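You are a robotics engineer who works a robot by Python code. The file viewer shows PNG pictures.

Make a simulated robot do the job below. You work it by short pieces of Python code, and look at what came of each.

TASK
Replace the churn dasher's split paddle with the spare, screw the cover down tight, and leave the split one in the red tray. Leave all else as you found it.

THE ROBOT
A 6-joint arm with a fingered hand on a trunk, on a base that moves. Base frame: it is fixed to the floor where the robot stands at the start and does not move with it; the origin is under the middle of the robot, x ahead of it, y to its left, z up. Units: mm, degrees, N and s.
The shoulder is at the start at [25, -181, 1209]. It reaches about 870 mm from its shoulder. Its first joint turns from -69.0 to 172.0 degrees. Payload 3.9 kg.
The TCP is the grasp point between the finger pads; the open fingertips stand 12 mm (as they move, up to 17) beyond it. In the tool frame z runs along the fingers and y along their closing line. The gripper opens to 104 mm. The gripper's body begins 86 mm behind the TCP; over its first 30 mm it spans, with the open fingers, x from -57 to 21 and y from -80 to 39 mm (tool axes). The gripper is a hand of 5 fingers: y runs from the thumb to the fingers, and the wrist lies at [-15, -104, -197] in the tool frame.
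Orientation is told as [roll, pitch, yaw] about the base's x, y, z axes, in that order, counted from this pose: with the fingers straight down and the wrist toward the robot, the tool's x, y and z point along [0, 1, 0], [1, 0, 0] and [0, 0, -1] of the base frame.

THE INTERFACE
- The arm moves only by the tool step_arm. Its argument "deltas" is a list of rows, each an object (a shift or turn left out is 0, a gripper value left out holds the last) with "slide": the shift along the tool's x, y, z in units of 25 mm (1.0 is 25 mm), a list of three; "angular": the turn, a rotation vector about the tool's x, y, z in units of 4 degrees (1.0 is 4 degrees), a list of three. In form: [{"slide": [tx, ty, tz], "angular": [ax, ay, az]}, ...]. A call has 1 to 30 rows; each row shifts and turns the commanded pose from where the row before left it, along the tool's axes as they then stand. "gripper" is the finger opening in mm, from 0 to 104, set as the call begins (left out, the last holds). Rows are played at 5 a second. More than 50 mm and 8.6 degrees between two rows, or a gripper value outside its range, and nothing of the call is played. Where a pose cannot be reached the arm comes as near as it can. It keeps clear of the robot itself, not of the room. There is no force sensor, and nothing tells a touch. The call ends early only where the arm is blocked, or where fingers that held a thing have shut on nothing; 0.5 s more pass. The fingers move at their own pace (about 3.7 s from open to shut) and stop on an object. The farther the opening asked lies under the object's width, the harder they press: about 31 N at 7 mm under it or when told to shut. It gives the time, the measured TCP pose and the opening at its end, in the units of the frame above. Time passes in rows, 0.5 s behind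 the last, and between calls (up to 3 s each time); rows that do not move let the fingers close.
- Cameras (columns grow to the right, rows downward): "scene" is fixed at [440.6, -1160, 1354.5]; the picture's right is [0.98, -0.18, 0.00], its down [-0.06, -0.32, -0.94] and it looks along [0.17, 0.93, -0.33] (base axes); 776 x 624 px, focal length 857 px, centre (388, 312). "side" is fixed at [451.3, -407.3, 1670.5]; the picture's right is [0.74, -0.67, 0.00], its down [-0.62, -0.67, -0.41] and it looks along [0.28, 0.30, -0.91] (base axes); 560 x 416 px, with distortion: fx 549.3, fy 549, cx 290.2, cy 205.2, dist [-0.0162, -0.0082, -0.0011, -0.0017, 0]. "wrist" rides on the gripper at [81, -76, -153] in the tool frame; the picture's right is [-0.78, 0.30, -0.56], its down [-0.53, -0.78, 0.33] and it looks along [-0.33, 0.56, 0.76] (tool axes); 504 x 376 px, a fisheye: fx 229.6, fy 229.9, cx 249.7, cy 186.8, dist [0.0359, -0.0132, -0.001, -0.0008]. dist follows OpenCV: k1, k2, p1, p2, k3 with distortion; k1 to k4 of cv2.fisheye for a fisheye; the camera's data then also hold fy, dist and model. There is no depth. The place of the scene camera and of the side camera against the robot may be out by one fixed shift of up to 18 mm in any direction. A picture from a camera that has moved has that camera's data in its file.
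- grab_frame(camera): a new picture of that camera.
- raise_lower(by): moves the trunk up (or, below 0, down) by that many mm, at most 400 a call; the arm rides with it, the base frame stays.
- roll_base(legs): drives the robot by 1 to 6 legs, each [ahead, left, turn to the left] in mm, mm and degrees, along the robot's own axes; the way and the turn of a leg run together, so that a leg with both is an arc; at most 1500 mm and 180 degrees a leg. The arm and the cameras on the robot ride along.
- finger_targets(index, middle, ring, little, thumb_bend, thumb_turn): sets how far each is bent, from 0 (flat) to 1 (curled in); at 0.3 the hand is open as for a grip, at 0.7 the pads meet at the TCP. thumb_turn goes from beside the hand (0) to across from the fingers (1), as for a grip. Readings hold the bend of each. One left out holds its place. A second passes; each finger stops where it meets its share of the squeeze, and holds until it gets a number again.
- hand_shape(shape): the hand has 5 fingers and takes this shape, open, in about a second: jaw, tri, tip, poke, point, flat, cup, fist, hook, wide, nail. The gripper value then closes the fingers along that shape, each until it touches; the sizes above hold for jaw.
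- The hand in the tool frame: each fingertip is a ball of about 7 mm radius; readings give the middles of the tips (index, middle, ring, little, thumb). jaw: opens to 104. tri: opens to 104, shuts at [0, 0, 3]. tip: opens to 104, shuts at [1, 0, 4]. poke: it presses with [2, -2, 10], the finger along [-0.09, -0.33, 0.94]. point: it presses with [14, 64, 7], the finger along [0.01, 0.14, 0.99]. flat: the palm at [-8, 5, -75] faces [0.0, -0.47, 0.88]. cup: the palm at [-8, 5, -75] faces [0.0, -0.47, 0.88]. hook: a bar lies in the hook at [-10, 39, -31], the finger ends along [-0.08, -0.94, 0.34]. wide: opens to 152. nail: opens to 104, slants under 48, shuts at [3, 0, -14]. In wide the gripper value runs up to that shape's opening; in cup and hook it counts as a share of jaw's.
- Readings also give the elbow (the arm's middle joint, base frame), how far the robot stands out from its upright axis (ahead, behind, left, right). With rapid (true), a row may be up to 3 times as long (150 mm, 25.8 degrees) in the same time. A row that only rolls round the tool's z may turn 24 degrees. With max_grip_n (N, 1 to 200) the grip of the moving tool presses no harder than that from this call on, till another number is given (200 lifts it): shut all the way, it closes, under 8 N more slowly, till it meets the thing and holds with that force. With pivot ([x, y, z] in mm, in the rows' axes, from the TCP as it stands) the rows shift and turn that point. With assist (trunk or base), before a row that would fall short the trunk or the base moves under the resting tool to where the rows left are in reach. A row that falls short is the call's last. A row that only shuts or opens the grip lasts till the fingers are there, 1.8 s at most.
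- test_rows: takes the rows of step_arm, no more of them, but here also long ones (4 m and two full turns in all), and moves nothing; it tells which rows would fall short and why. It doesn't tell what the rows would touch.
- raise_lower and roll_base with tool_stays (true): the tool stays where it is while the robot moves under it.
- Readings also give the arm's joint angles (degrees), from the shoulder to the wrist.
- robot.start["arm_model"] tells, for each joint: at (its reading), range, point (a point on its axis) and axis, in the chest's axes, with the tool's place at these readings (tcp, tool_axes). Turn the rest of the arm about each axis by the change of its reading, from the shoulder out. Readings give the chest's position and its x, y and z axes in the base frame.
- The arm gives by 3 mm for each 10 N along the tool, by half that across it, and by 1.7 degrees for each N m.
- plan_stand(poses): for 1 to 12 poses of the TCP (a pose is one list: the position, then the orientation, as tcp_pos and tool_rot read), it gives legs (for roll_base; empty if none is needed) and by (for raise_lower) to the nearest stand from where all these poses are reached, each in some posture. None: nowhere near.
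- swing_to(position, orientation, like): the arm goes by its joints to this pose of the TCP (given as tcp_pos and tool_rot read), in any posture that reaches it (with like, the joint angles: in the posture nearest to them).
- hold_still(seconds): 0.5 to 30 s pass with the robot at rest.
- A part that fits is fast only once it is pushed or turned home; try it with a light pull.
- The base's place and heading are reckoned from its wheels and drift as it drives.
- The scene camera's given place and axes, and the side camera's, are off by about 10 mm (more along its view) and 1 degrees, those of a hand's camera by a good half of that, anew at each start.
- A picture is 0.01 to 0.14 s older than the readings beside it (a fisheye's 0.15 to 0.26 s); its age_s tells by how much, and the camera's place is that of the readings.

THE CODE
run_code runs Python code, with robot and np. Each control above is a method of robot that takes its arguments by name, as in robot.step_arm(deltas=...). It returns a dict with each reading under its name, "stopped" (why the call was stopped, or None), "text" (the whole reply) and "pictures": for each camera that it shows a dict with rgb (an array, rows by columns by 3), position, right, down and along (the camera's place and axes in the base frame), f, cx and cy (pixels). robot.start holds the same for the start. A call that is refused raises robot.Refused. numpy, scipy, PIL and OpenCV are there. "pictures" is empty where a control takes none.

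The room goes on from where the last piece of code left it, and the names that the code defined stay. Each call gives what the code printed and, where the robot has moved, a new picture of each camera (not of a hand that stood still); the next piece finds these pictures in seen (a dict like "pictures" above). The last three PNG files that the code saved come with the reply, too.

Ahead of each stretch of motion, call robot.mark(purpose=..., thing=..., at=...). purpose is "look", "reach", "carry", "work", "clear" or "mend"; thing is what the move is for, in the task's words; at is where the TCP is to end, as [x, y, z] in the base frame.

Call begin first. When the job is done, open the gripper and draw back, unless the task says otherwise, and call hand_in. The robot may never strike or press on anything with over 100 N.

Request:
begin()

```text
The code runs in /workdir/runs/start0.
t: 0.0
tcp_pos: [476.9, -322.9, 1065.3]
tool_rot: [0.2, 0.1, 0.0]
finger_gap: 103.7
shape: jaw
bend: [0.3, 0.3, 0.3, 0.3, 0.3, 0.97]
fingertips: [[5.8, 58.4, 2.5], [-11.4, 59.3, 4.3], [-28.5, 58.5, 0.7], [-41.9, 56.9, -19.1], [0.0, -59.0, 2.5]]
joint angles: [-11.9, 126.6, 0.0, 128.8, 67.2, -32.5, 69.7]
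elbow: [104.0, -448.5, 1393.8]
trunk travel left (down, up): [-315.0, 142.0]
robot x, y, heading: [-0.3, 0.2, 0.0]
stands out: [553.0, 284.0, 284.0, 532.0]
chest position: [-13.9, -3.5, 1209.0]
chest axes: [[0.9985, 0.0002, -0.0556], [0.0, 1.0, 0.0034], [0.0556, -0.0034, 0.9984]]
at 0 s; pictures: scene, wrist, side
```

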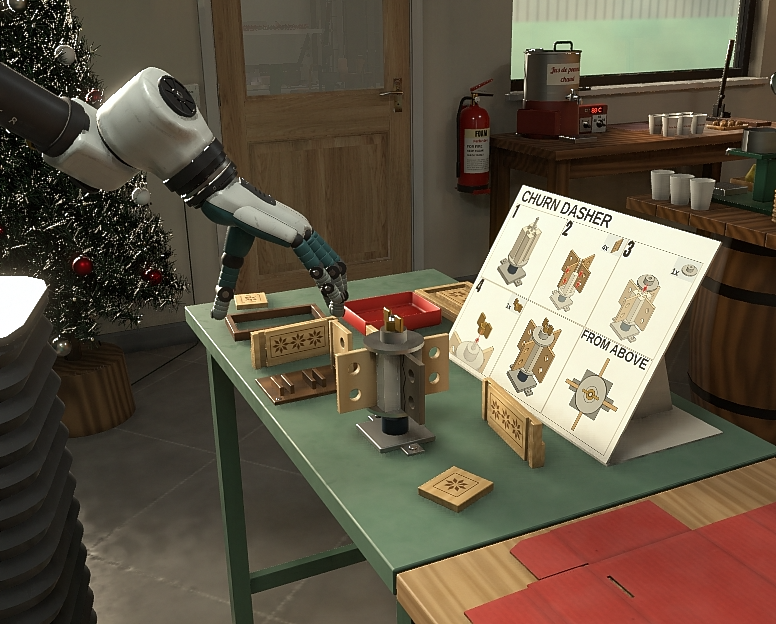

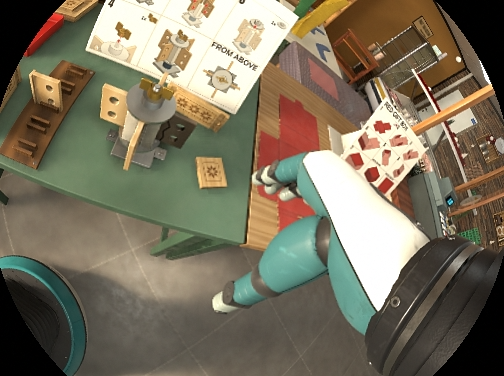

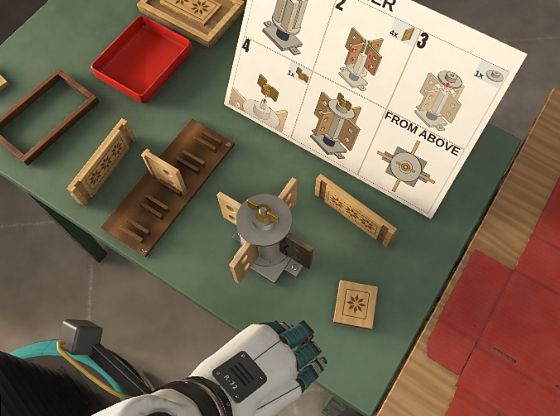

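```python
from PIL import Image
import cv2, os
print(os.getcwd())
S=robot.start
print(S.keys())
print(S['arm_model'])
for k,v in S['pictures'].items():
    print(k,{a:b for a,b in v.items() if a!='rgb'})
def crop(p,box,sc,name):
    im=Image.fromarray(p['rgb']).crop(box)
    im=im.resize((int(im.width*sc),int(im.height*sc)),Image.LANCZOS); im.save(name)
P=S['pictures']
crop(P['scene'],(440,170,740,480),4,'a.png')
crop(P['scene'],(230,270,480,480),5,'b.png')
crop(P['side'],(80,100,340,300),5,'c.png')
```

```text
/workdir/runs/start0
dict_keys(['stopped', 'text', 't', 'tcp_pos', 'tool_rot', 'finger_gap', 'shape', 'bend', 'fingertips', 'joint angles', 'elbow', 'trunk travel left (down, up)', 'robot x, y, heading', 'stands out', 'chest position', 'chest axes', 'pictures', 'arm_model'])
{'at': [-11.86, 126.61, 0.0, 128.76, 67.21, -32.49, 69.68], 'range': [[-66.0, 170.0], [-23.0, 147.0], [0.0, 0.0], [2.0, 144.0], [-164.0, 164.0], [-115.0, 115.0], [-172.0, 172.0]], 'point': [[39.0, -107.4, 1.4], [39.0, -177.1, 1.6], [51.1, -256.6, 59.9], [108.5, -442.1, 189.6], [196.3, -412.3, 148.4], [382.1, -330.3, 77.3], [417.6, -330.6, 35.3]], 'axis': [[-0.0002, -1.0, 0.0034], [-0.9788, 0.0009, 0.2047], [0.0, 0.0, 0.0], [0.1644, 0.5991, 0.7836], [0.6869, 0.5006, -0.5268], [0.7163, -0.344, 0.607], [0.6453, -0.0044, -0.764]], 'slides': [False, False, False, False, False, False, False], 'tcp': [497.3, -316.4, -113.9], 'tool_axes': [[0.0002, 1.0, -0.0056], [0.9985, 0.0001, 0.0556], [0.0556, -0.0056, -0.9984]]}
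scene {'position': array([  440.6, -1160. ,  1354.5]), 'right': array([ 0.9835, -0.1808,  0.    ]), 'down': array([-0.0592, -0.3222, -0.9448]), 'along': array([ 0.1709,  0.9292, -0.3276]), 'f': 857.2, 'cx': 388.0, 'cy': 312.0, 'age_s': 0.078}
wrist {'position': array([ 399.1, -242.6, 1217.6]), 'right': array([ 0.2978, -0.7767,  0.5549]), 'down': array([-0.7766, -0.5352, -0.3324]), 'along': array([ 0.5553, -0.332 , -0.7625]), 'f': 229.6, 'cx': 249.7, 'cy': 186.8, 'fy': 229.9, 'dist': array([ 0.0359, -0.0132, -0.001 , -0.0008]), 'model': 'fisheye', 'age_s': 0.168}
side {'position': array([ 451.3, -407.3, 1670.5]), 'right': array([ 0.7384, -0.6743,  0.    ]), 'down': array([-0.6155, -0.6741, -0.4084]), 'along': array([ 0.2754,  0.3016, -0.9128]), 'f': 549.3, 'cx': 290.2, 'cy': 205.2, 'fy': 549.0, 'dist': array([-0.0162, -0.0082, -0.0011, -0.0017,  0.    ]), 'model': 'radial', 'age_s': 0.087}
at 0 s; pictures: a.png, b.png, c.png
```

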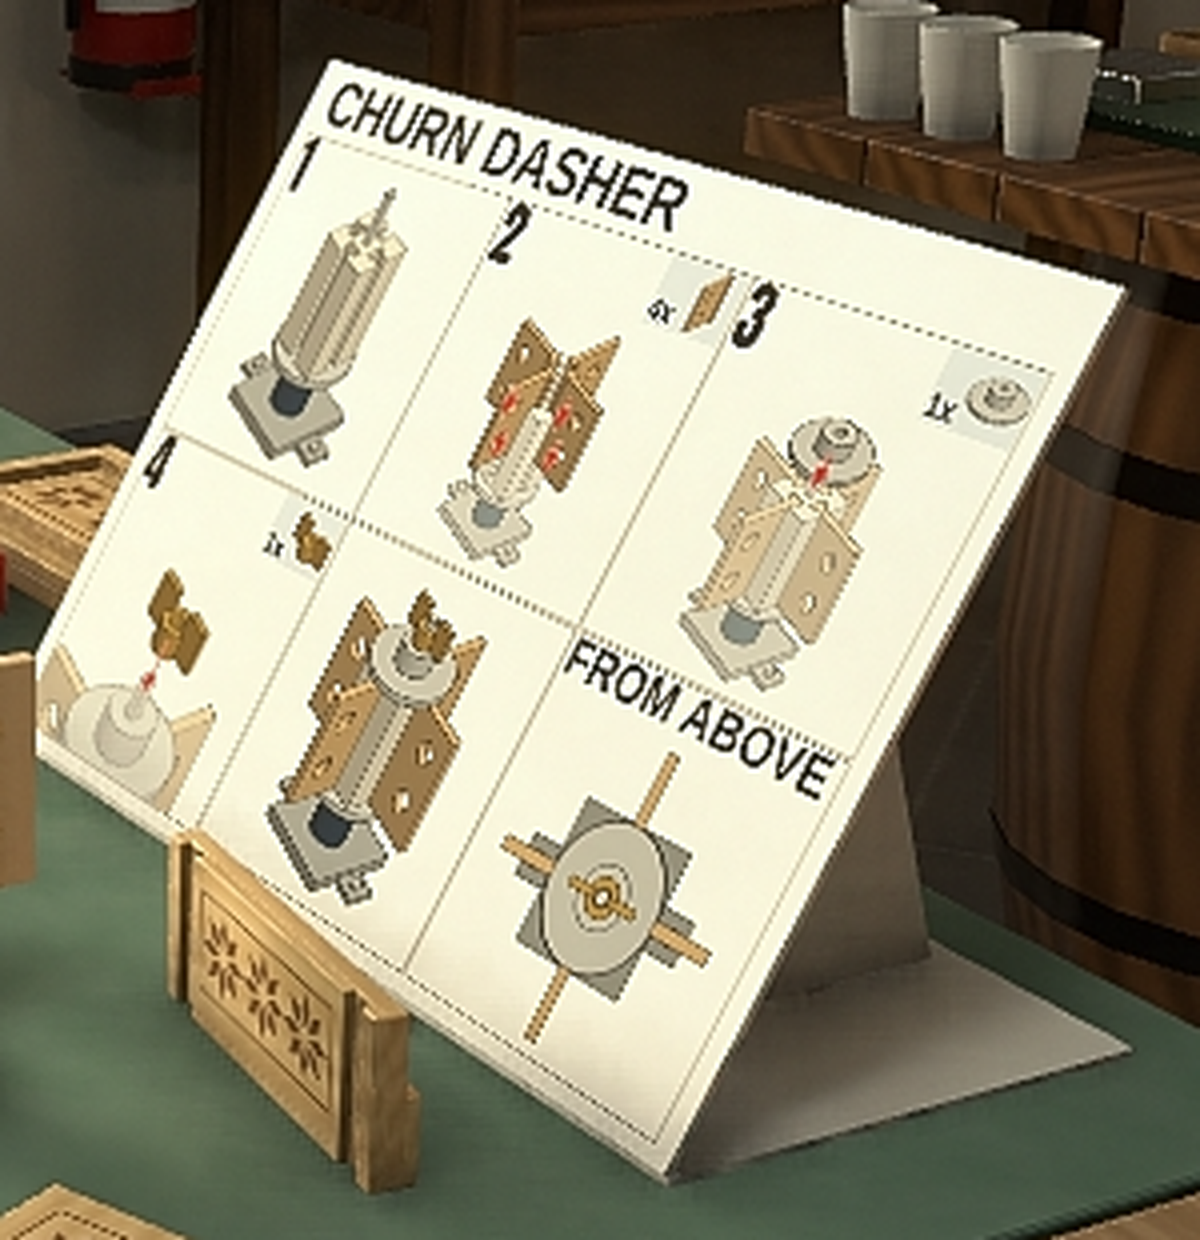

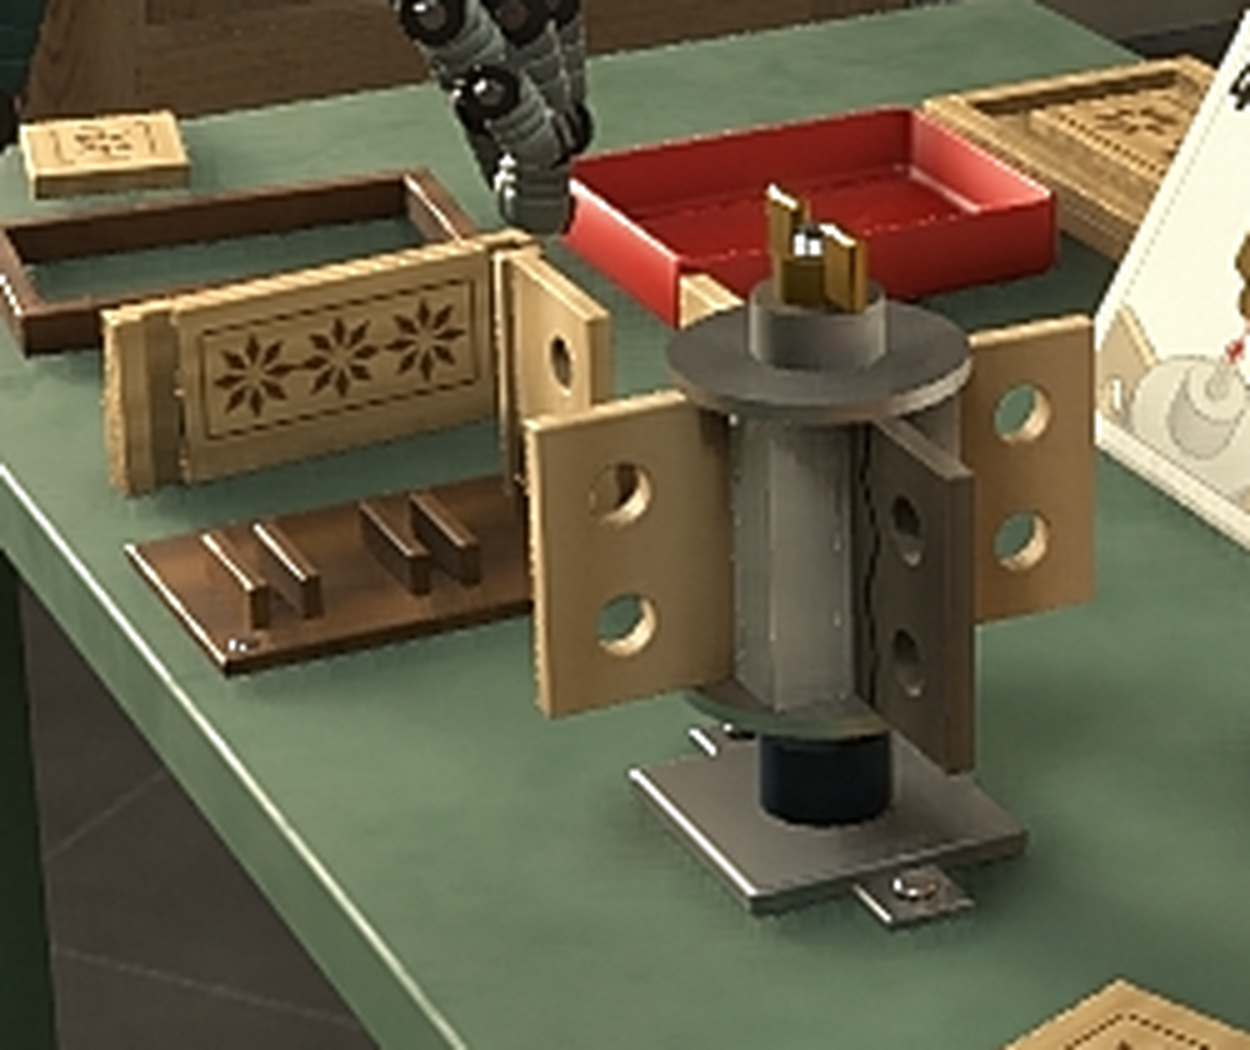

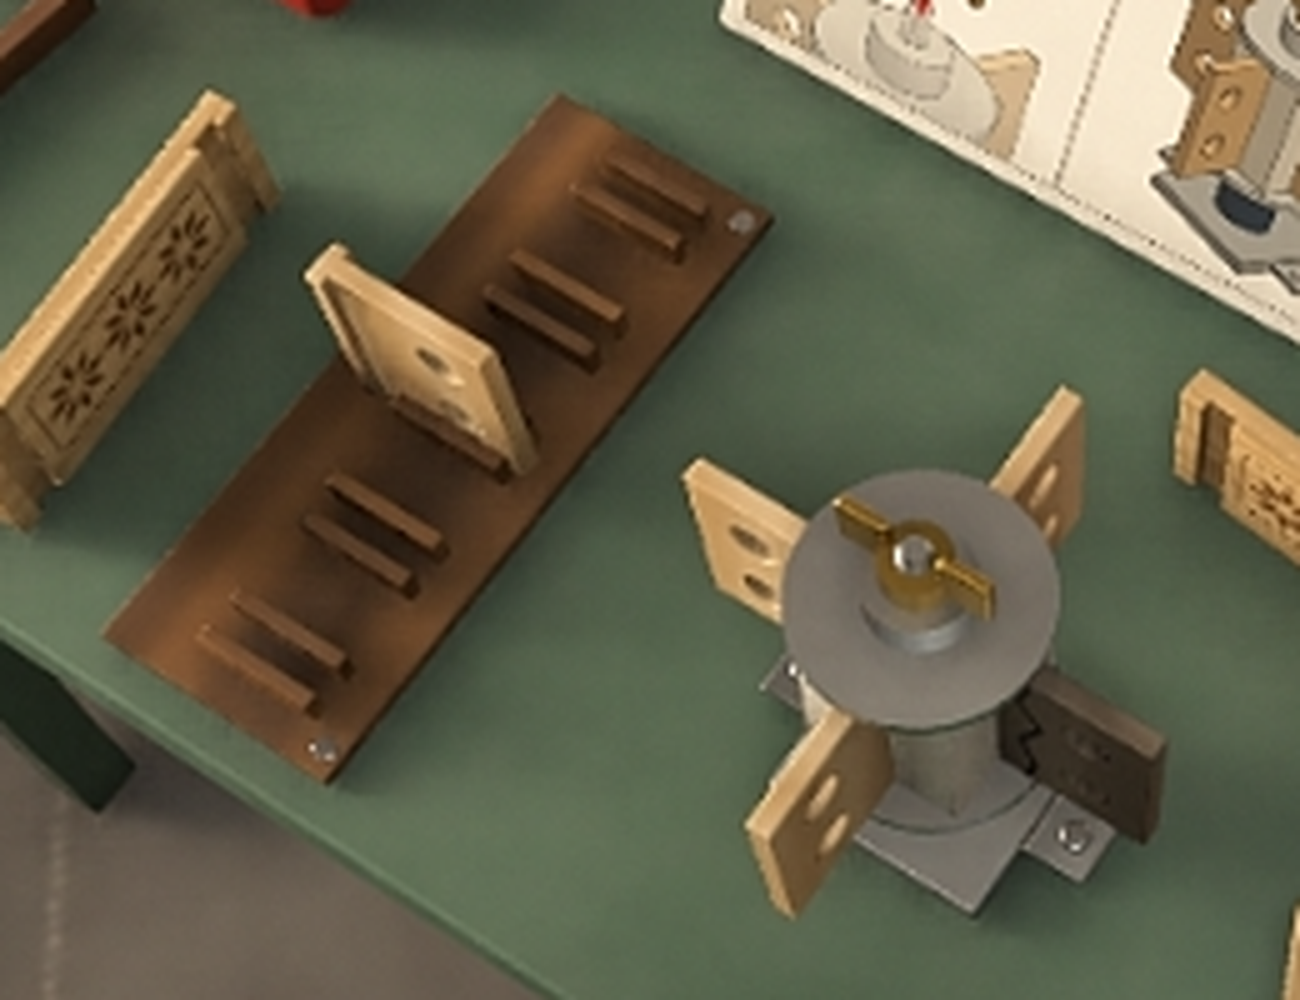

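```python
def grab(cam,n=6):
    acc=None
    for i in range(n):
        r=robot.grab_frame(camera=cam); p=r['pictures'][cam]
        acc=p['rgb'].astype(float) if acc is None else acc+p['rgb']
    p=dict(p); p['rgb']=(acc/n).round().astype(np.uint8); return p
P0={c:grab(c) for c in ['scene','side','wrist']}
from PIL import ImageDraw
def crop(p,box,sc,name,grid=0,pts=None,lines=None):
    im=Image.fromarray(p['rgb']).crop(box)
    im=im.resize((int(im.width*sc),int(im.height*sc)),Image.BICUBIC)
    d=ImageDraw.Draw(im)
    f=lambda u,v:((u+.5-box[0])*sc,(v+.5-box[1])*sc)
    if grid:
        for u in range((box[0]//grid+1)*grid,box[2],grid):
            x=f(u,0)[0]; d.line([(x,0),(x,10)],fill=(255,255,0)); d.text((x+2,10),str(u),fill=(255,255,0))
        for v in range((box[1]//grid+1)*grid,box[3],grid):
            y=f(0,v)[1]; d.line([(0,y),(10,y)],fill=(255,255,0)); d.text((12,y-5),str(v),fill=(255,255,0))
    if pts is not None:
        for u,v in pts:
            x,y=f(u,v); d.ellipse([x-2,y-2,x+2,y+2],fill=(255,0,255))
    if lines is not None:
        for L in lines:
            d.line([f(u,v) for u,v in L],fill=(0,255,255),width=1)
    im.save(name)
crop(P0['wrist'],(0,40,250,200),5,'a.png',10)
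crop(P0['scene'],(325,295,460,465),8,'b.png',10)
crop(P0['side'],(205,165,325,295),10,'c.png',10)
```

```text
at 0 s; pictures: a.png, b.png, c.png
```

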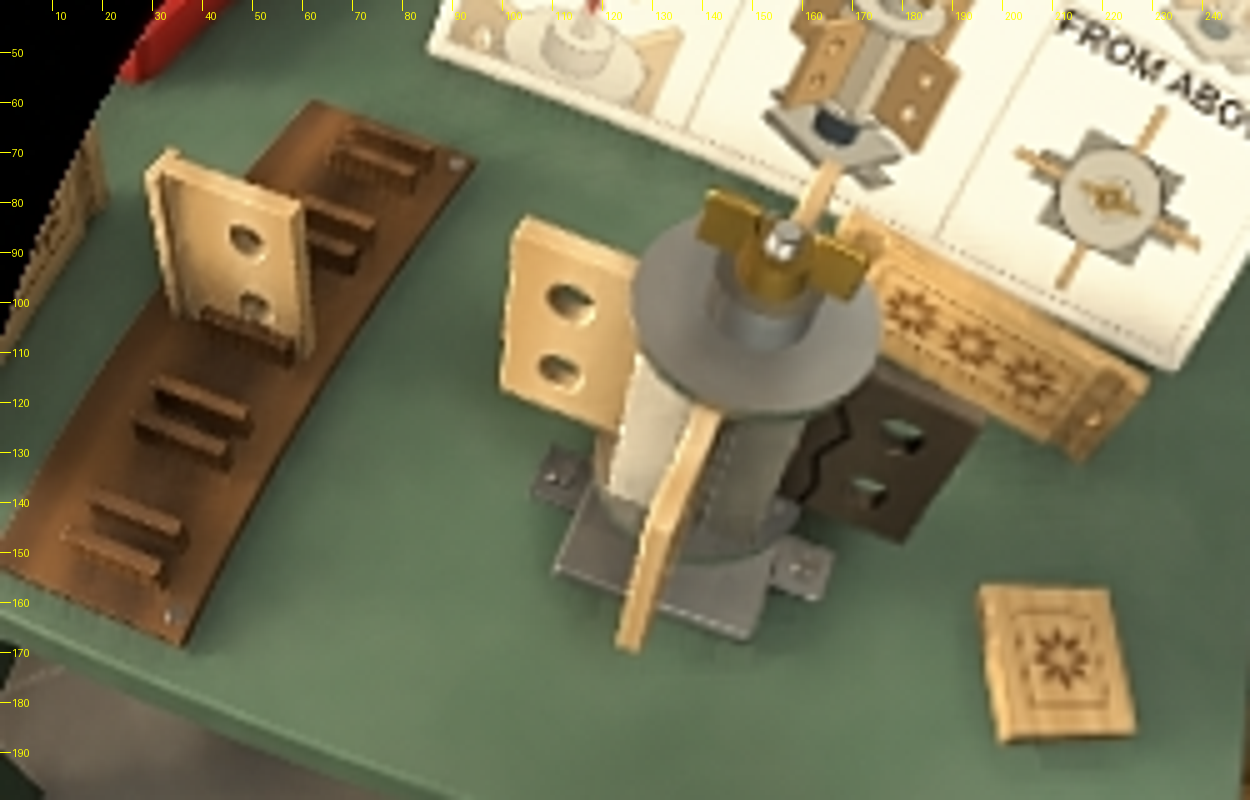

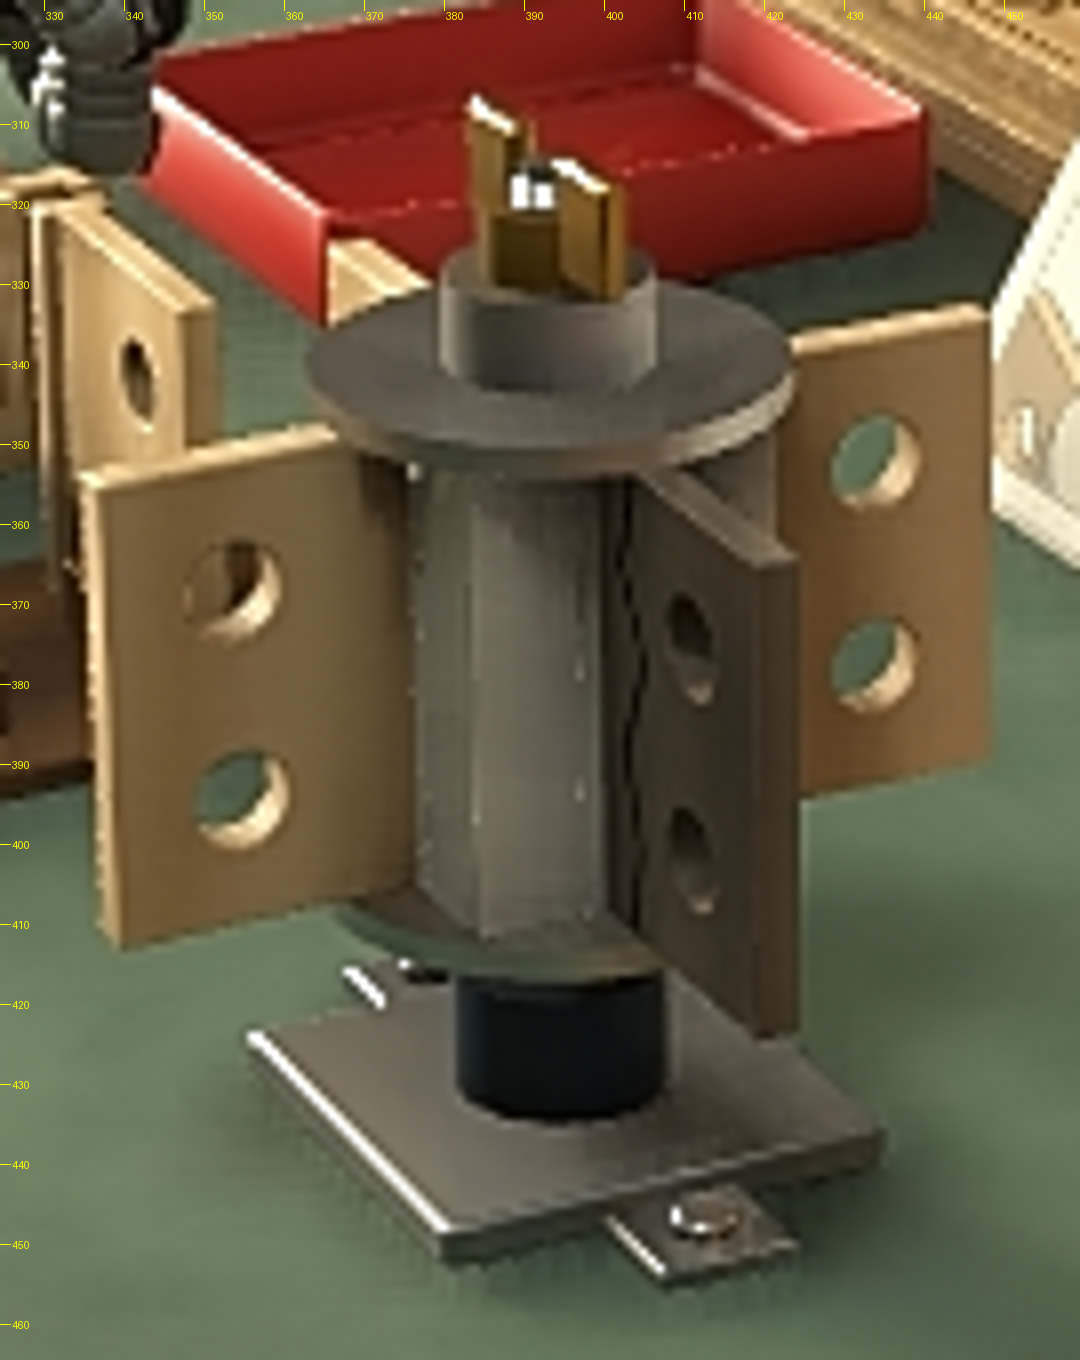

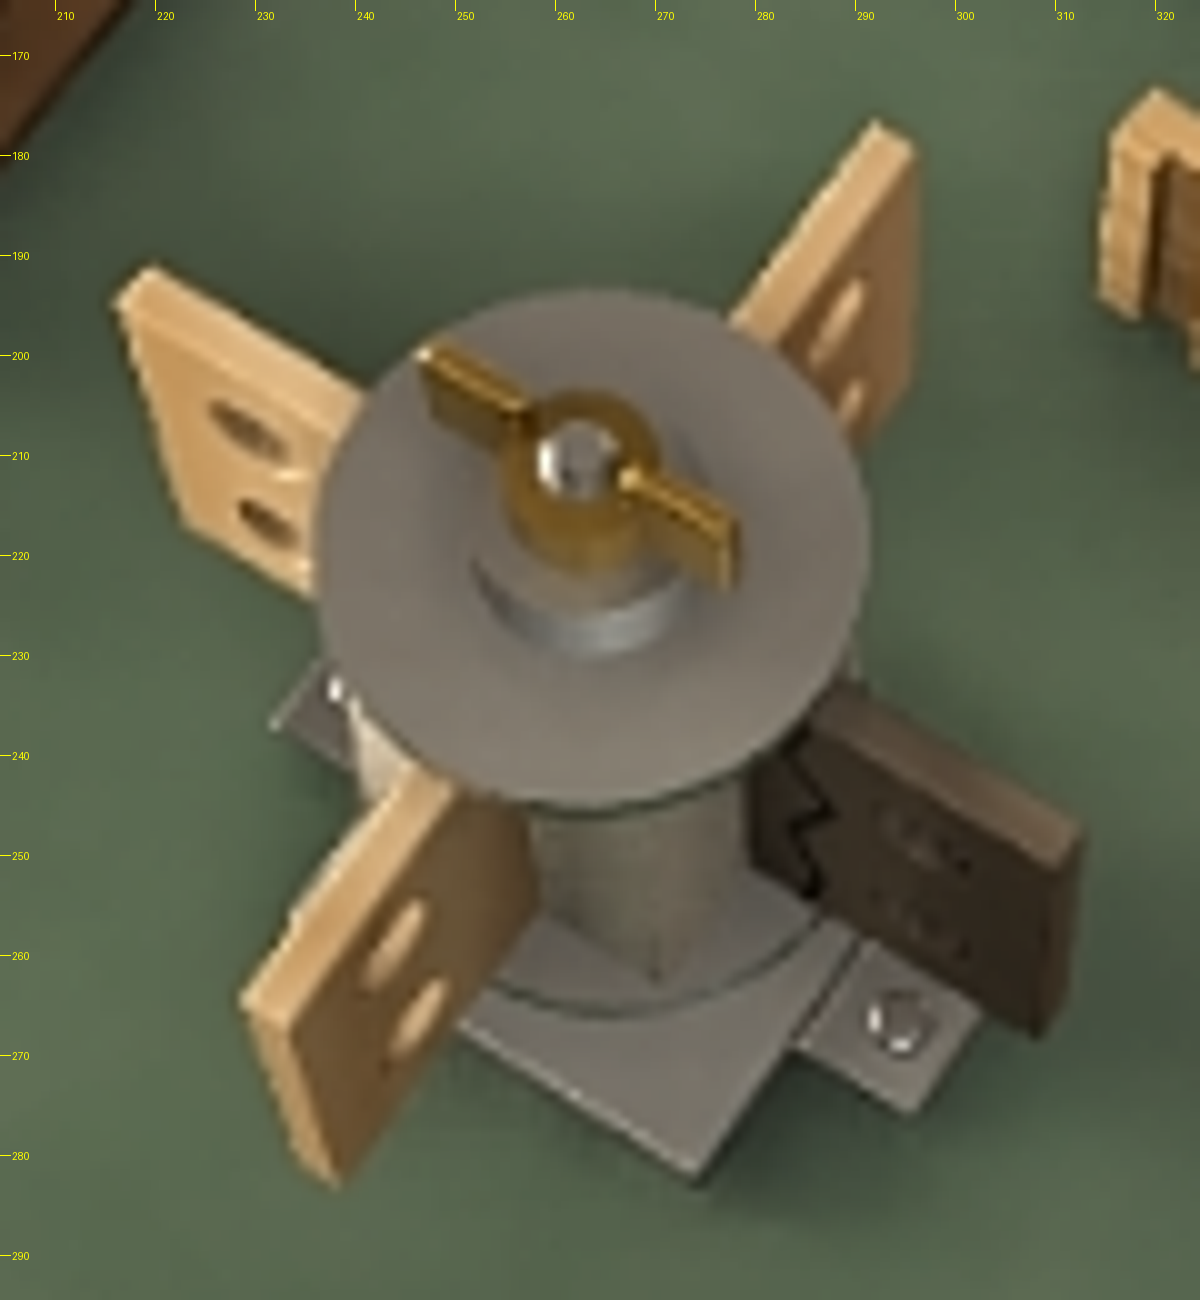

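```python
from scipy.spatial.transform import Rotation as Rot
from scipy.optimize import least_squares
np.set_printoptions(precision=2,suppress=True,linewidth=160)
def camR(p):
    M=np.array([p['right'],p['down'],p['along']],float).T
    U,_,Vt=np.linalg.svd(M); return U@Vt
def proj_c(p,Xc):
    Xc=np.atleast_2d(Xc); m=p.get('model'); fx=p['f']; fy=p.get('fy',fx)
    if m=='fisheye':
        r=np.hypot(Xc[:,0],Xc[:,1]); th=np.arctan2(r,Xc[:,2]); k=p['dist']
        td=th*(1+k[0]*th**2+k[1]*th**4+k[2]*th**6+k[3]*th**8); s=td/np.maximum(r,1e-9)
        x=Xc[:,0]*s;y=Xc[:,1]*s
    else:
        x=Xc[:,0]/Xc[:,2];y=Xc[:,1]/Xc[:,2]
        if m=='radial':
            k1,k2,p1,p2,k3=p['dist']; r2=x*x+y*y; g=1+k1*r2+k2*r2**2+k3*r2**3
            x,y=x*g+2*p1*x*y+p2*(r2+2*x*x), y*g+p1*(r2+2*y*y)+2*p2*x*y
    return np.c_[fx*x+p['cx'],fy*y+p['cy']]
def proj(p,X):
    return proj_c(p,(np.atleast_2d(X)-p['position'])@camR(p))
def ray(p,uv):
    fx=p['f']; fy=p.get('fy',fx); m=p.get('model')
    x=(uv[0]-p['cx'])/fx;y=(uv[1]-p['cy'])/fy
    if m=='fisheye':
        td=np.hypot(x,y);th=td;k=p['dist']
        for i in range(30): th=td/(1+k[0]*th**2+k[1]*th**4+k[2]*th**6+k[3]*th**8)
        d=np.array([x/td*np.sin(th),y/td*np.sin(th),np.cos(th)])
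    else:
        if m=='radial':
            K=np.array([[fx,0,p['cx']],[0,fy,p['cy']],[0,0,1]])
            x,y=cv2.undistortPoints(np.array([[uv]],float),K,np.array(p['dist']))[0,0]
        d=np.array([x,y,1]);d/=np.linalg.norm(d)
    return camR(p)@d
def tri(obs):
    A=np.zeros((3,3));b=np.zeros(3)
    for p,uv in obs:
        d=ray(p,uv);M=np.eye(3)-np.outer(d,d);A+=M;b+=M@p['position']
    X=np.linalg.solve(A,b)
    X=least_squares(lambda X:np.concatenate([proj(p,X)[0]-uv for p,uv in obs]),X).x
    return X,[proj(p,X)[0]-uv for p,uv in obs]
def onz(p,uv,z):
    d=ray(p,uv);return p['position']+d*(z-p['position'][2])/d[2]
def uc(box,sc): return lambda x,y:np.array([box[0]+x/sc-.5,box[1]+y/sc-.5])
w=uc((0,40),5);s=uc((325,295),8);d=uc((205,165),10)
F={
'stud':dict(wrist=w(790,235),scene=s(535,168),side=d(580,452)),
'splitTop':dict(wrist=w(985,413),scene=s(777,558),side=d(1071,847)),
'splitBot':dict(wrist=w(903,541),scene=s(777,1038),side=d(1052,1018)),
'nearTop':dict(wrist=w(659,531),scene=s(92,483),side=d(265,1014)),
'nearBot':dict(wrist=w(628,651),scene=s(113,944),side=d(318,1178)),
'farTop':dict(wrist=w(836,164),scene=s(983,311),side=d(896,134)),
'leftTop':dict(wrist=w(520,224),scene=s(347,243),side=d(131,284)),
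'baseC':dict(wrist=w(751,637),scene=s(447,1235),side=d(696,1174)),
'screwR':dict(wrist=w(802,565),scene=s(706,1208),side=d(900,1020)),
}
for k,o in F.items():
    print(k,tri([(P0[c],uv) for c,uv in o.items()]))
    print('   ',tri([(P0[c],o[c]) for c in ['scene','side']])[0],tri([(P0[c],o[c]) for c in ['scene','wrist']])[0])
crop(P0['scene'],(190,170,370,340),7,'a.png',10)
crop(P0['side'],(90,100,250,270),7,'b.png',10)
crop(P0['wrist'],(190,130,400,330),6,'c.png',10)
```

```text
stud (array([ 623.33, -164.06,  992.57]), [array([ 2.39, -6.42]), array([-3.69,  4.66]), array([0.22, 0.71])])
    [ 625.28 -165.25  998.44] [ 622.76 -165.19  992.89]
splitTop (array([ 645.36, -238.67,  956.14]), [array([ 4.03, -5.33]), array([-4.46,  4.29]), array([ 0.07, -1.46])])
    [ 646.76 -241.77  961.96] [ 646.58 -236.88  955.63]
splitBot (array([ 645.85, -239.22,  878.09]), [array([ 3.71, -6.11]), array([-4.68,  3.45]), array([ 0.6 , -1.06])])
    [ 647.98 -241.09  882.65] [ 646.97 -238.25  877.68]
nearTop (array([ 547.82, -184.52,  954.78]), [array([ 2.29, -5.83]), array([-5.62,  3.41]), array([1.14, 0.06])])
    [ 550.93 -184.7   958.51] [ 548.28 -185.33  954.83]
nearBot (array([ 549.28, -184.75,  877.67]), [array([ 2.48, -5.29]), array([-5.73,  2.46]), array([ 1.69, -0.97])])
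    [ 552.16 -185.15  880.34] [ 550.63 -185.01  877.52]
farTop (array([ 701.59, -142.8 ,  955.23]), [array([ 3.  , -6.57]), array([-3.74,  4.66]), array([ 0.53, -0.25])])
    [ 702.74 -145.01  961.49] [ 702.09 -142.88  955.22]
leftTop (array([604.08, -87.26, 954.08]), [array([ 1.7 , -6.24]), array([-4.51,  4.17]), array([1.19, 0.39])])
    [606.41 -88.01 959.41] [604.04 -89.37 954.68]
baseC (array([ 598.93, -211.8 ,  835.87]), [array([ 2.69, -4.85]), array([-4.91,  2.37]), array([ 1.54, -1.41])])
    [ 601.15 -212.86  838.75] [ 600.6  -211.31  835.51]
screwR (array([ 639.64, -213.26,  836.15]), [array([ 4.23, -5.52]), array([-5.34,  3.29]), array([ 0.87, -2.13])])
    [ 641.68 -216.48  841.29] [ 641.87 -210.57  834.89]
at 0 s; pictures: a.png, b.png, c.png
```

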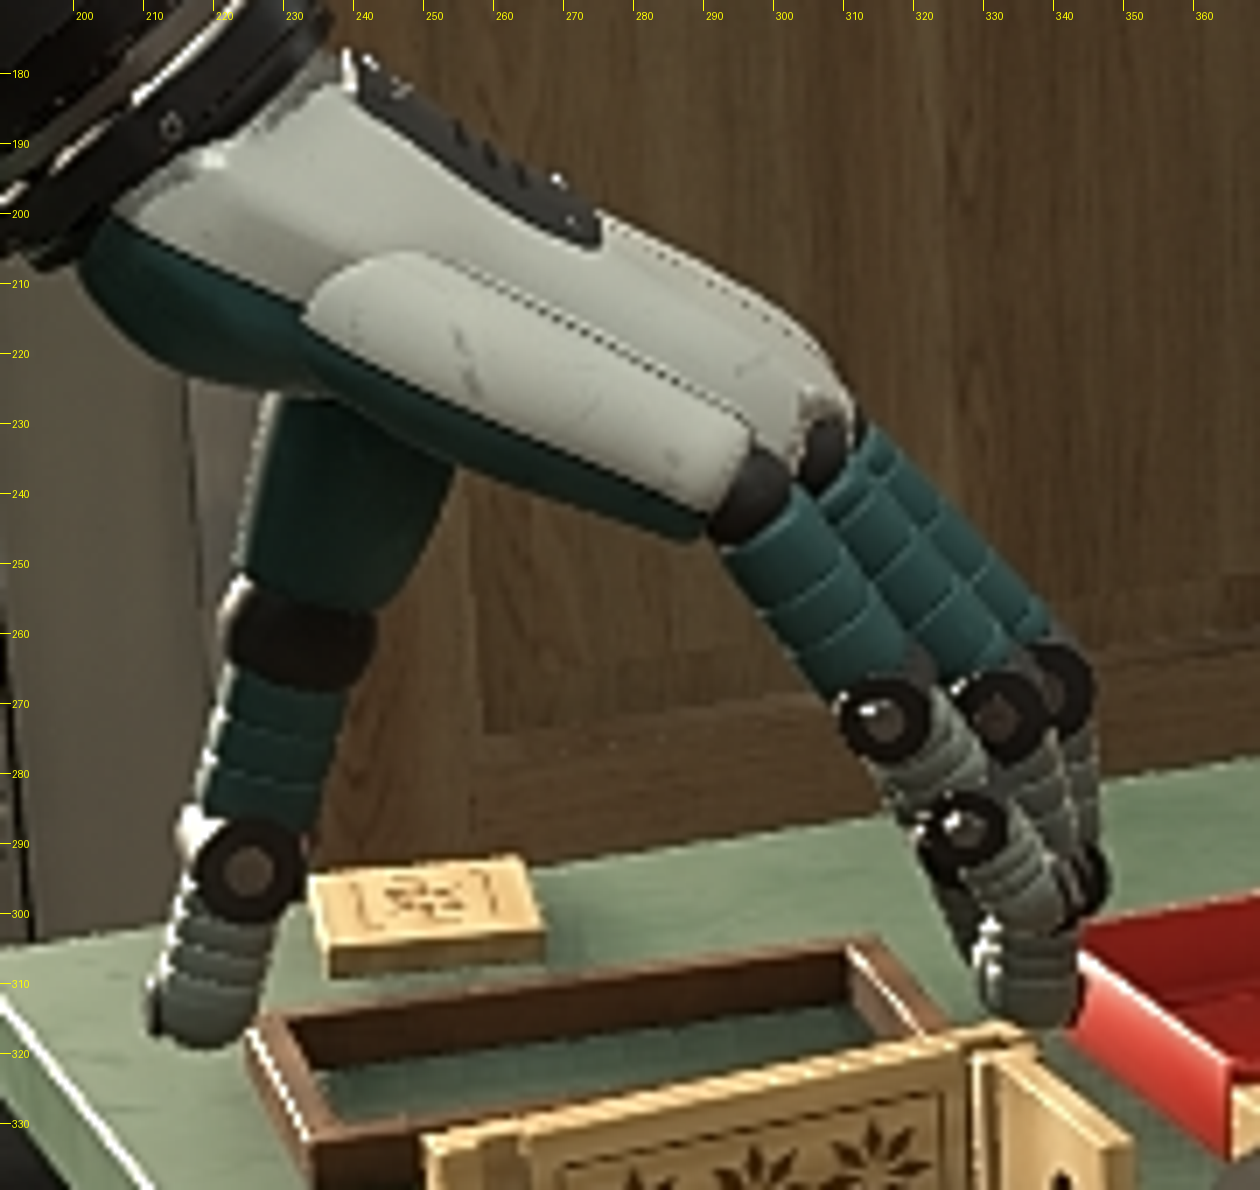

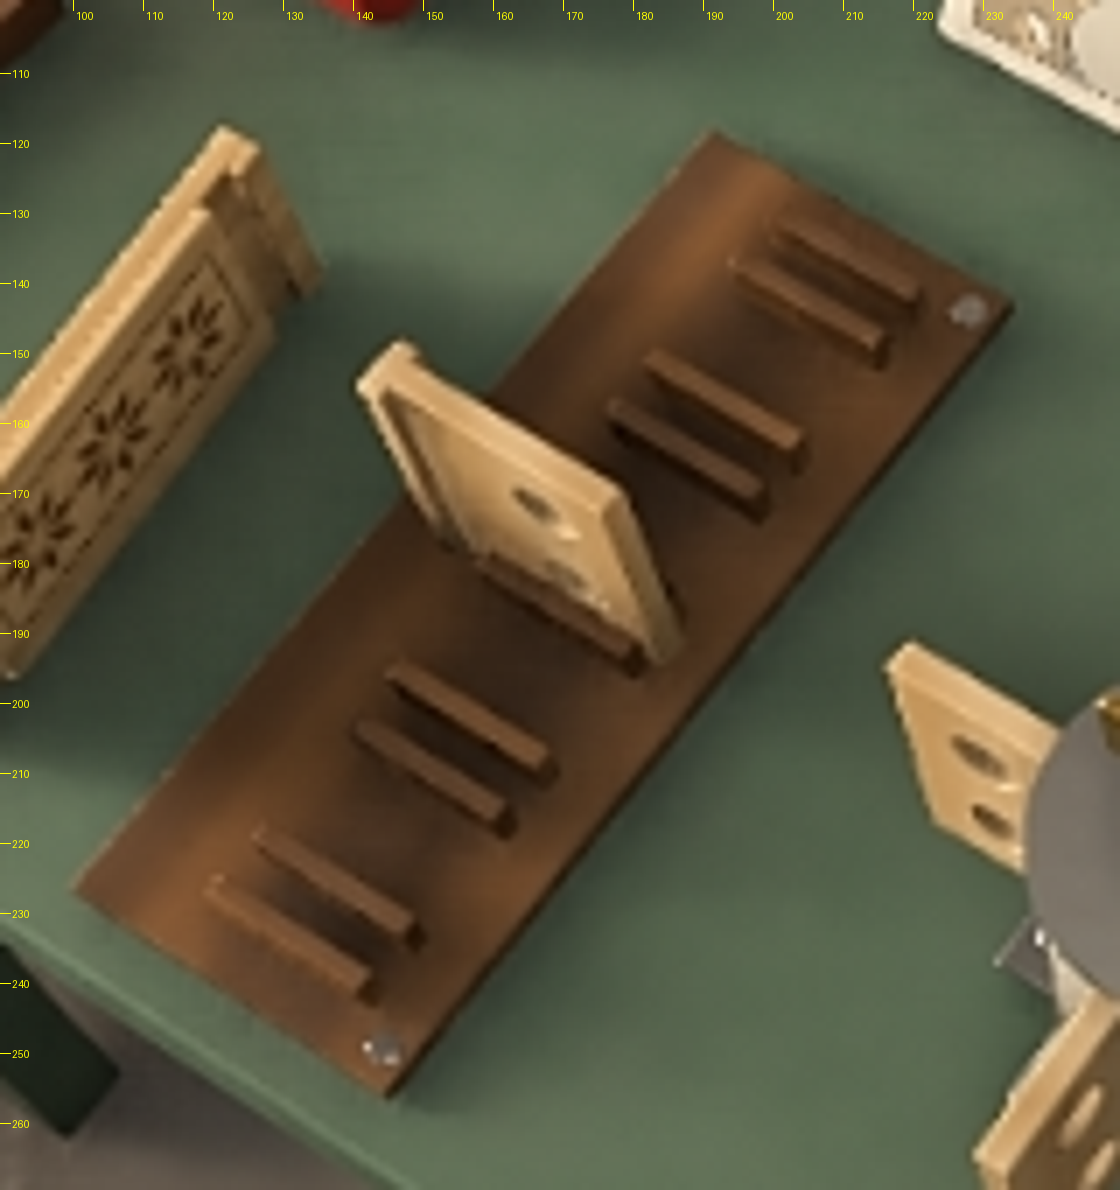

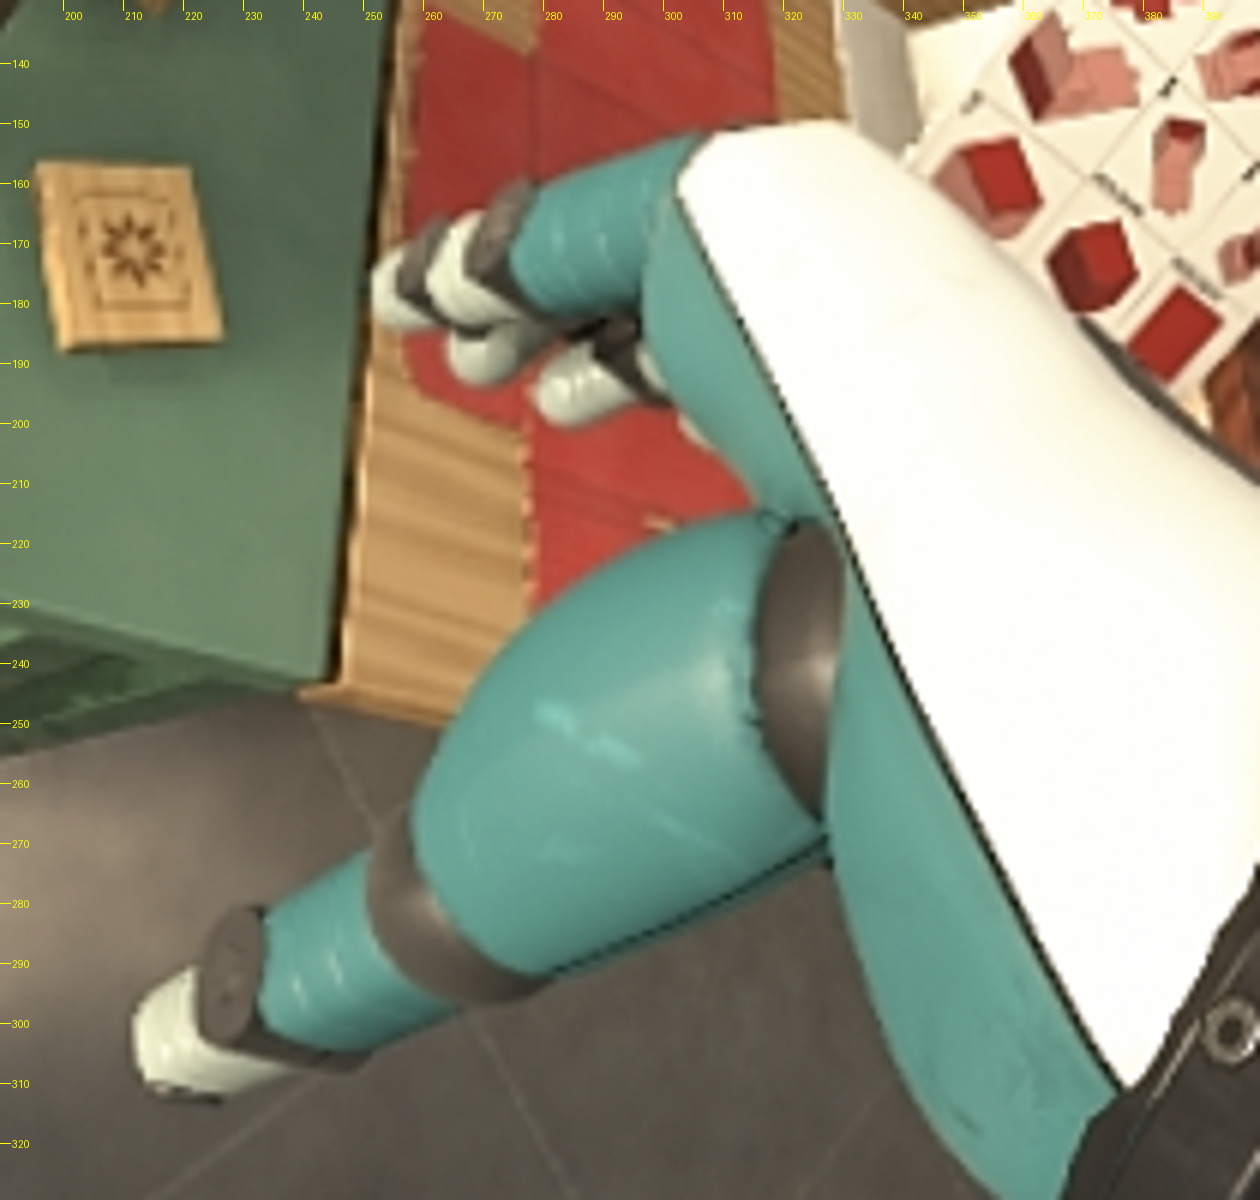

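```python
R0=np.array([[0,1,0],[1,0,0],[0,0,-1]],float).T
def Rof(rot): return Rot.from_euler('xyz',rot,degrees=True).as_matrix()@R0
def rotof(R): return Rot.from_matrix(R@R0.T).as_euler('xyz',degrees=True)
def tips(r): return np.array(r['tcp_pos'])+np.array(r['fingertips'])@Rof(r['tool_rot']).T
T=tips(S);print(T)
for c in P0: print(c,proj(P0[c],T))
Rt=Rof(S['tool_rot'])
print(Rt.T@(P0['wrist']['position']-S['tcp_pos']),Rt.T@camR(P0['wrist']))
r=robot.grab_frame(camera='side');print(r['text']);print(r.keys())
crop(P0['side'],(220,300,350,416),8,'a.png',10,pts=proj(P0['side'],T))
crop(P0['scene'],(230,280,380,420),8,'b.png',10)
crop(P0['scene'],(380,360,640,620),4.5,'c.png',10)
```

```text
[[ 535.3  -317.09 1062.72]
 [ 536.19 -334.28 1060.86]
 [ 535.4  -351.4  1064.4 ]
 [ 533.83 -364.87 1084.15]
 [ 417.9  -322.89 1062.9 ]]
scene [[331.2  310.54]
 [334.11 317.58]
 [335.34 319.89]
 [335.04 305.6 ]
 [216.74 319.03]]
side [[291.24 328.13]
 [302.4  339.5 ]
 [312.68 351.16]
 [321.17 358.78]
 [211.79 408.17]]
wrist [[262.77 171.67]
 [275.04 181.45]
 [289.58 190.1 ]
 [312.76 192.15]
 [225.13 296.52]]
[  80.83  -78.07 -151.88] [[-0.77 -0.54 -0.33]
 [ 0.3  -0.78  0.56]
 [-0.56  0.33  0.76]]
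taken
dict_keys(['stopped', 'text', 'taken', 'pictures'])
at 0 s; pictures: a.png, b.png, c.png
```

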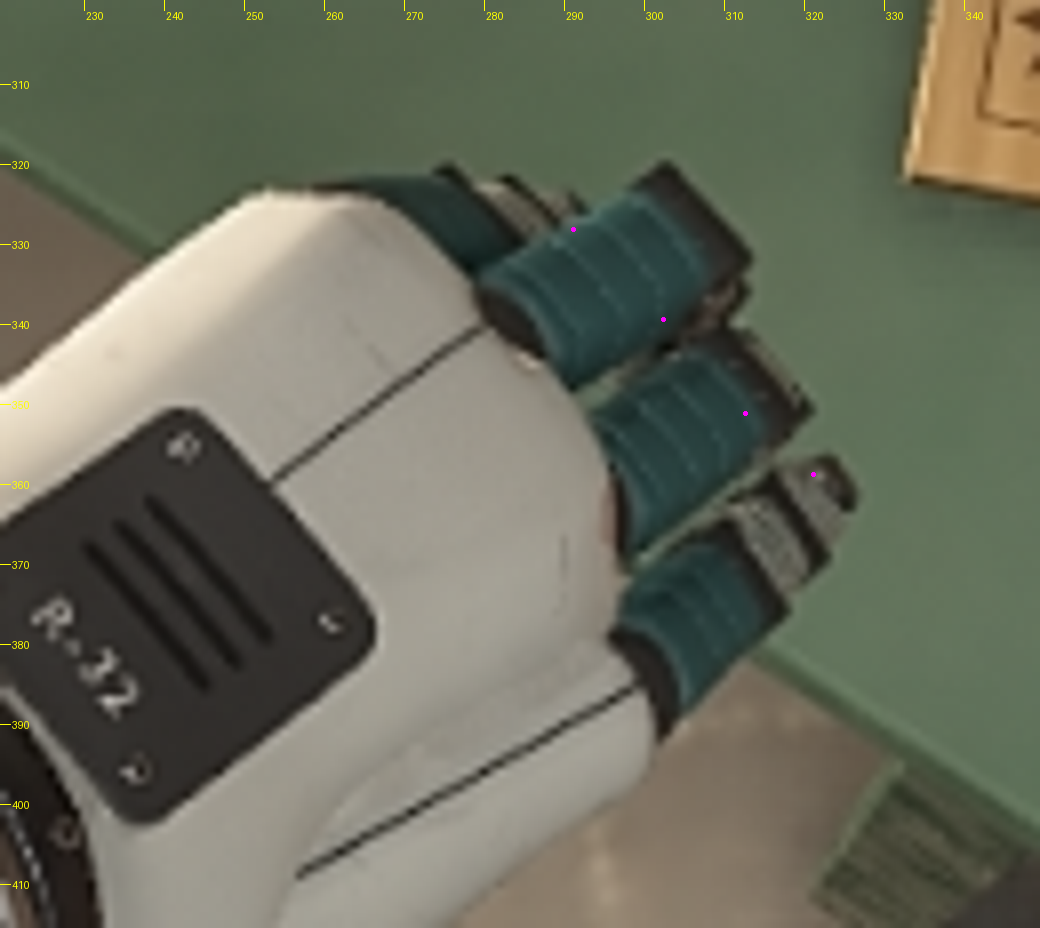

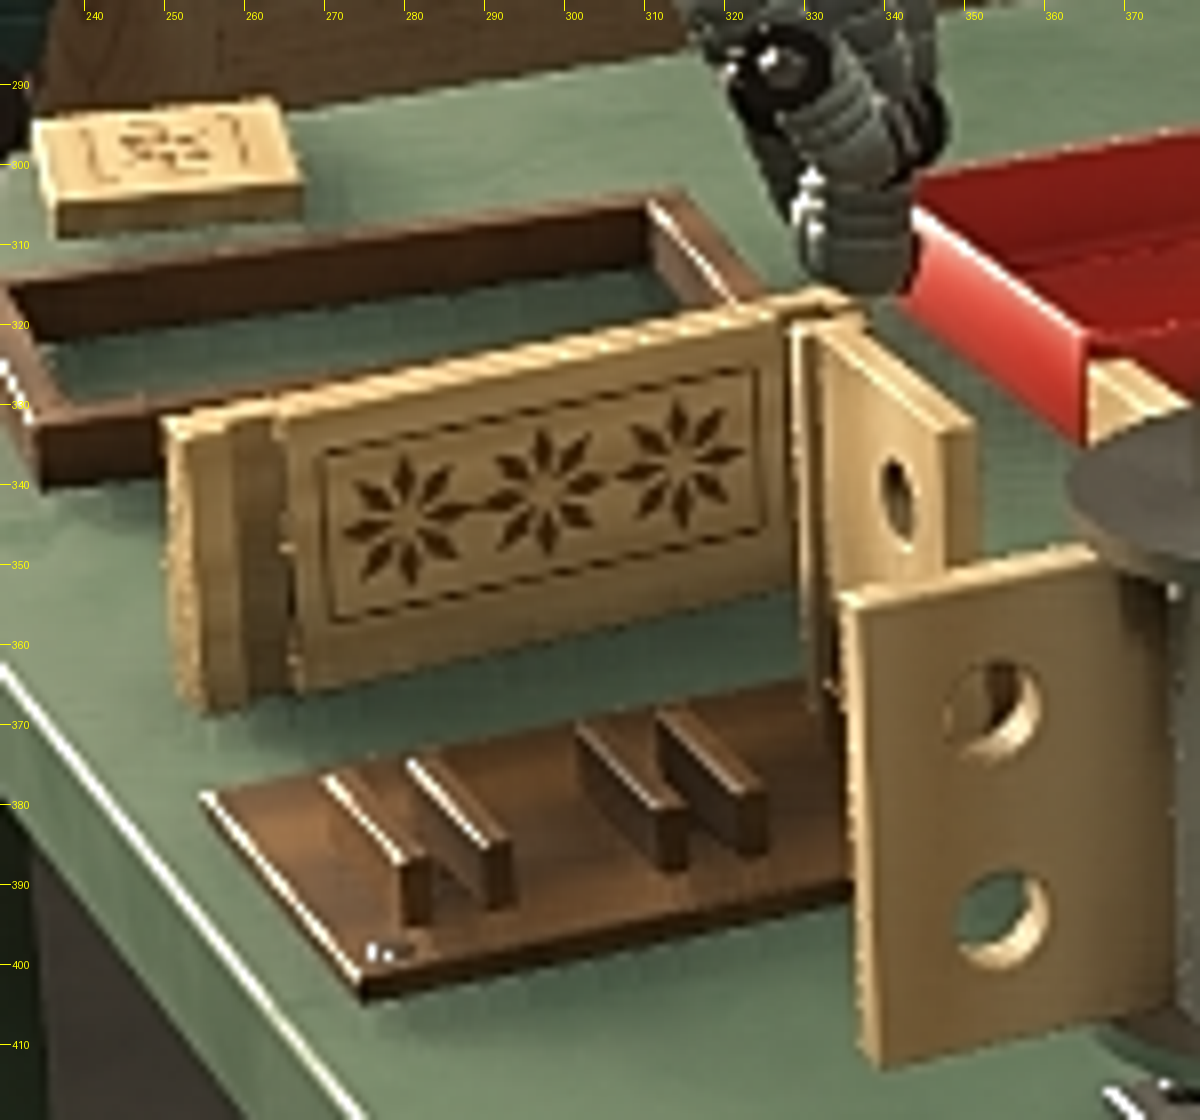

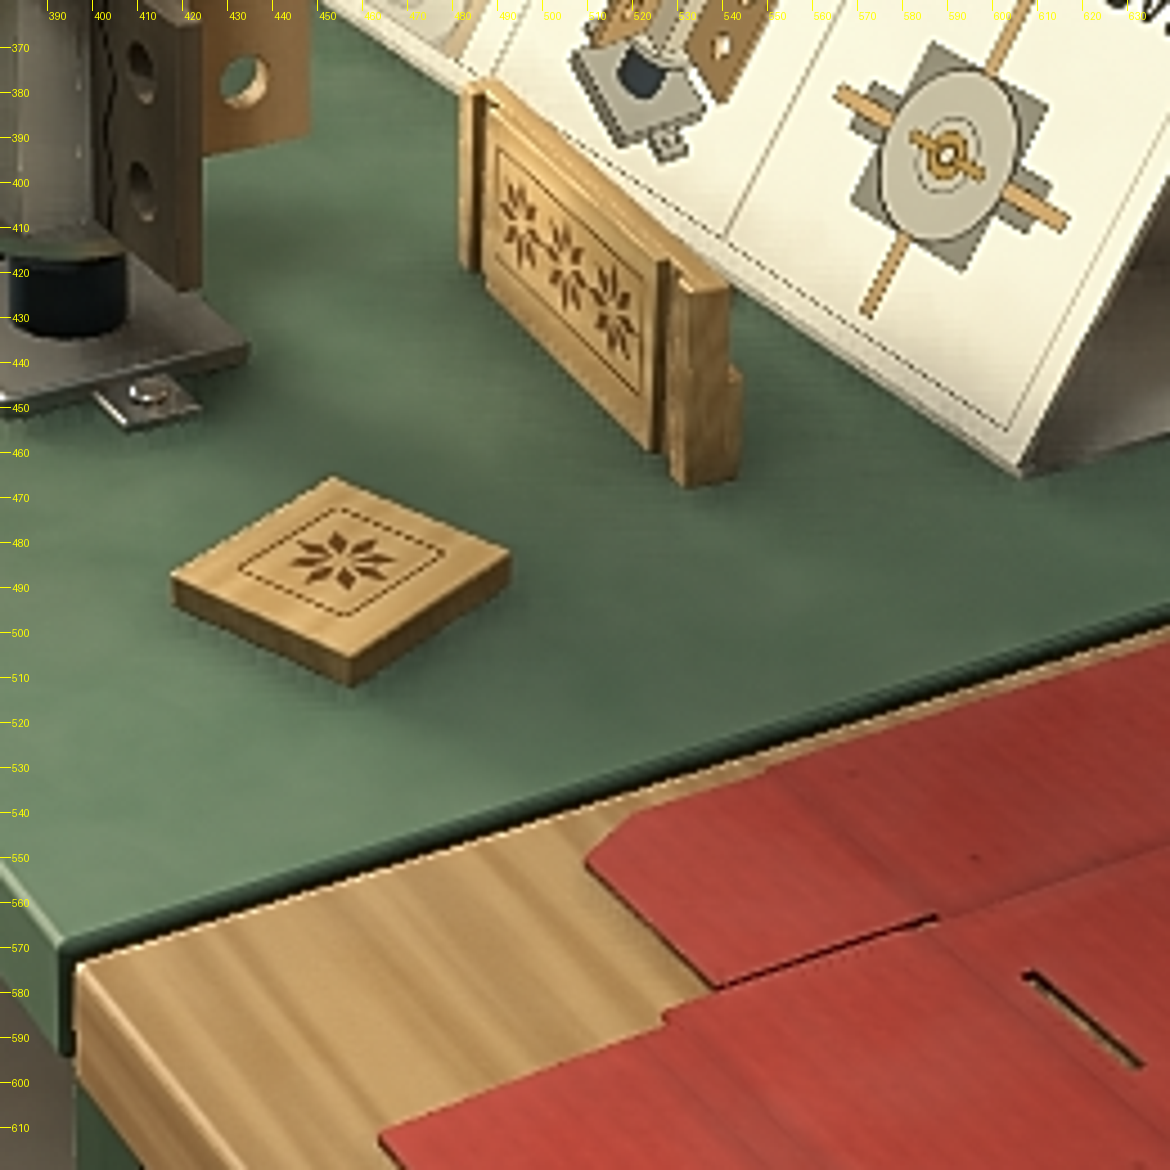

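```python
crop(P0['side'],(300,130,530,416),4.5,'a.png',10)
crop(P0['side'],(0,0,260,180),5,'b.png',10)
crop(P0['wrist'],(0,0,330,130),4,'c.png',10)
```

```text
at 0 s; pictures: a.png, b.png, c.png
```

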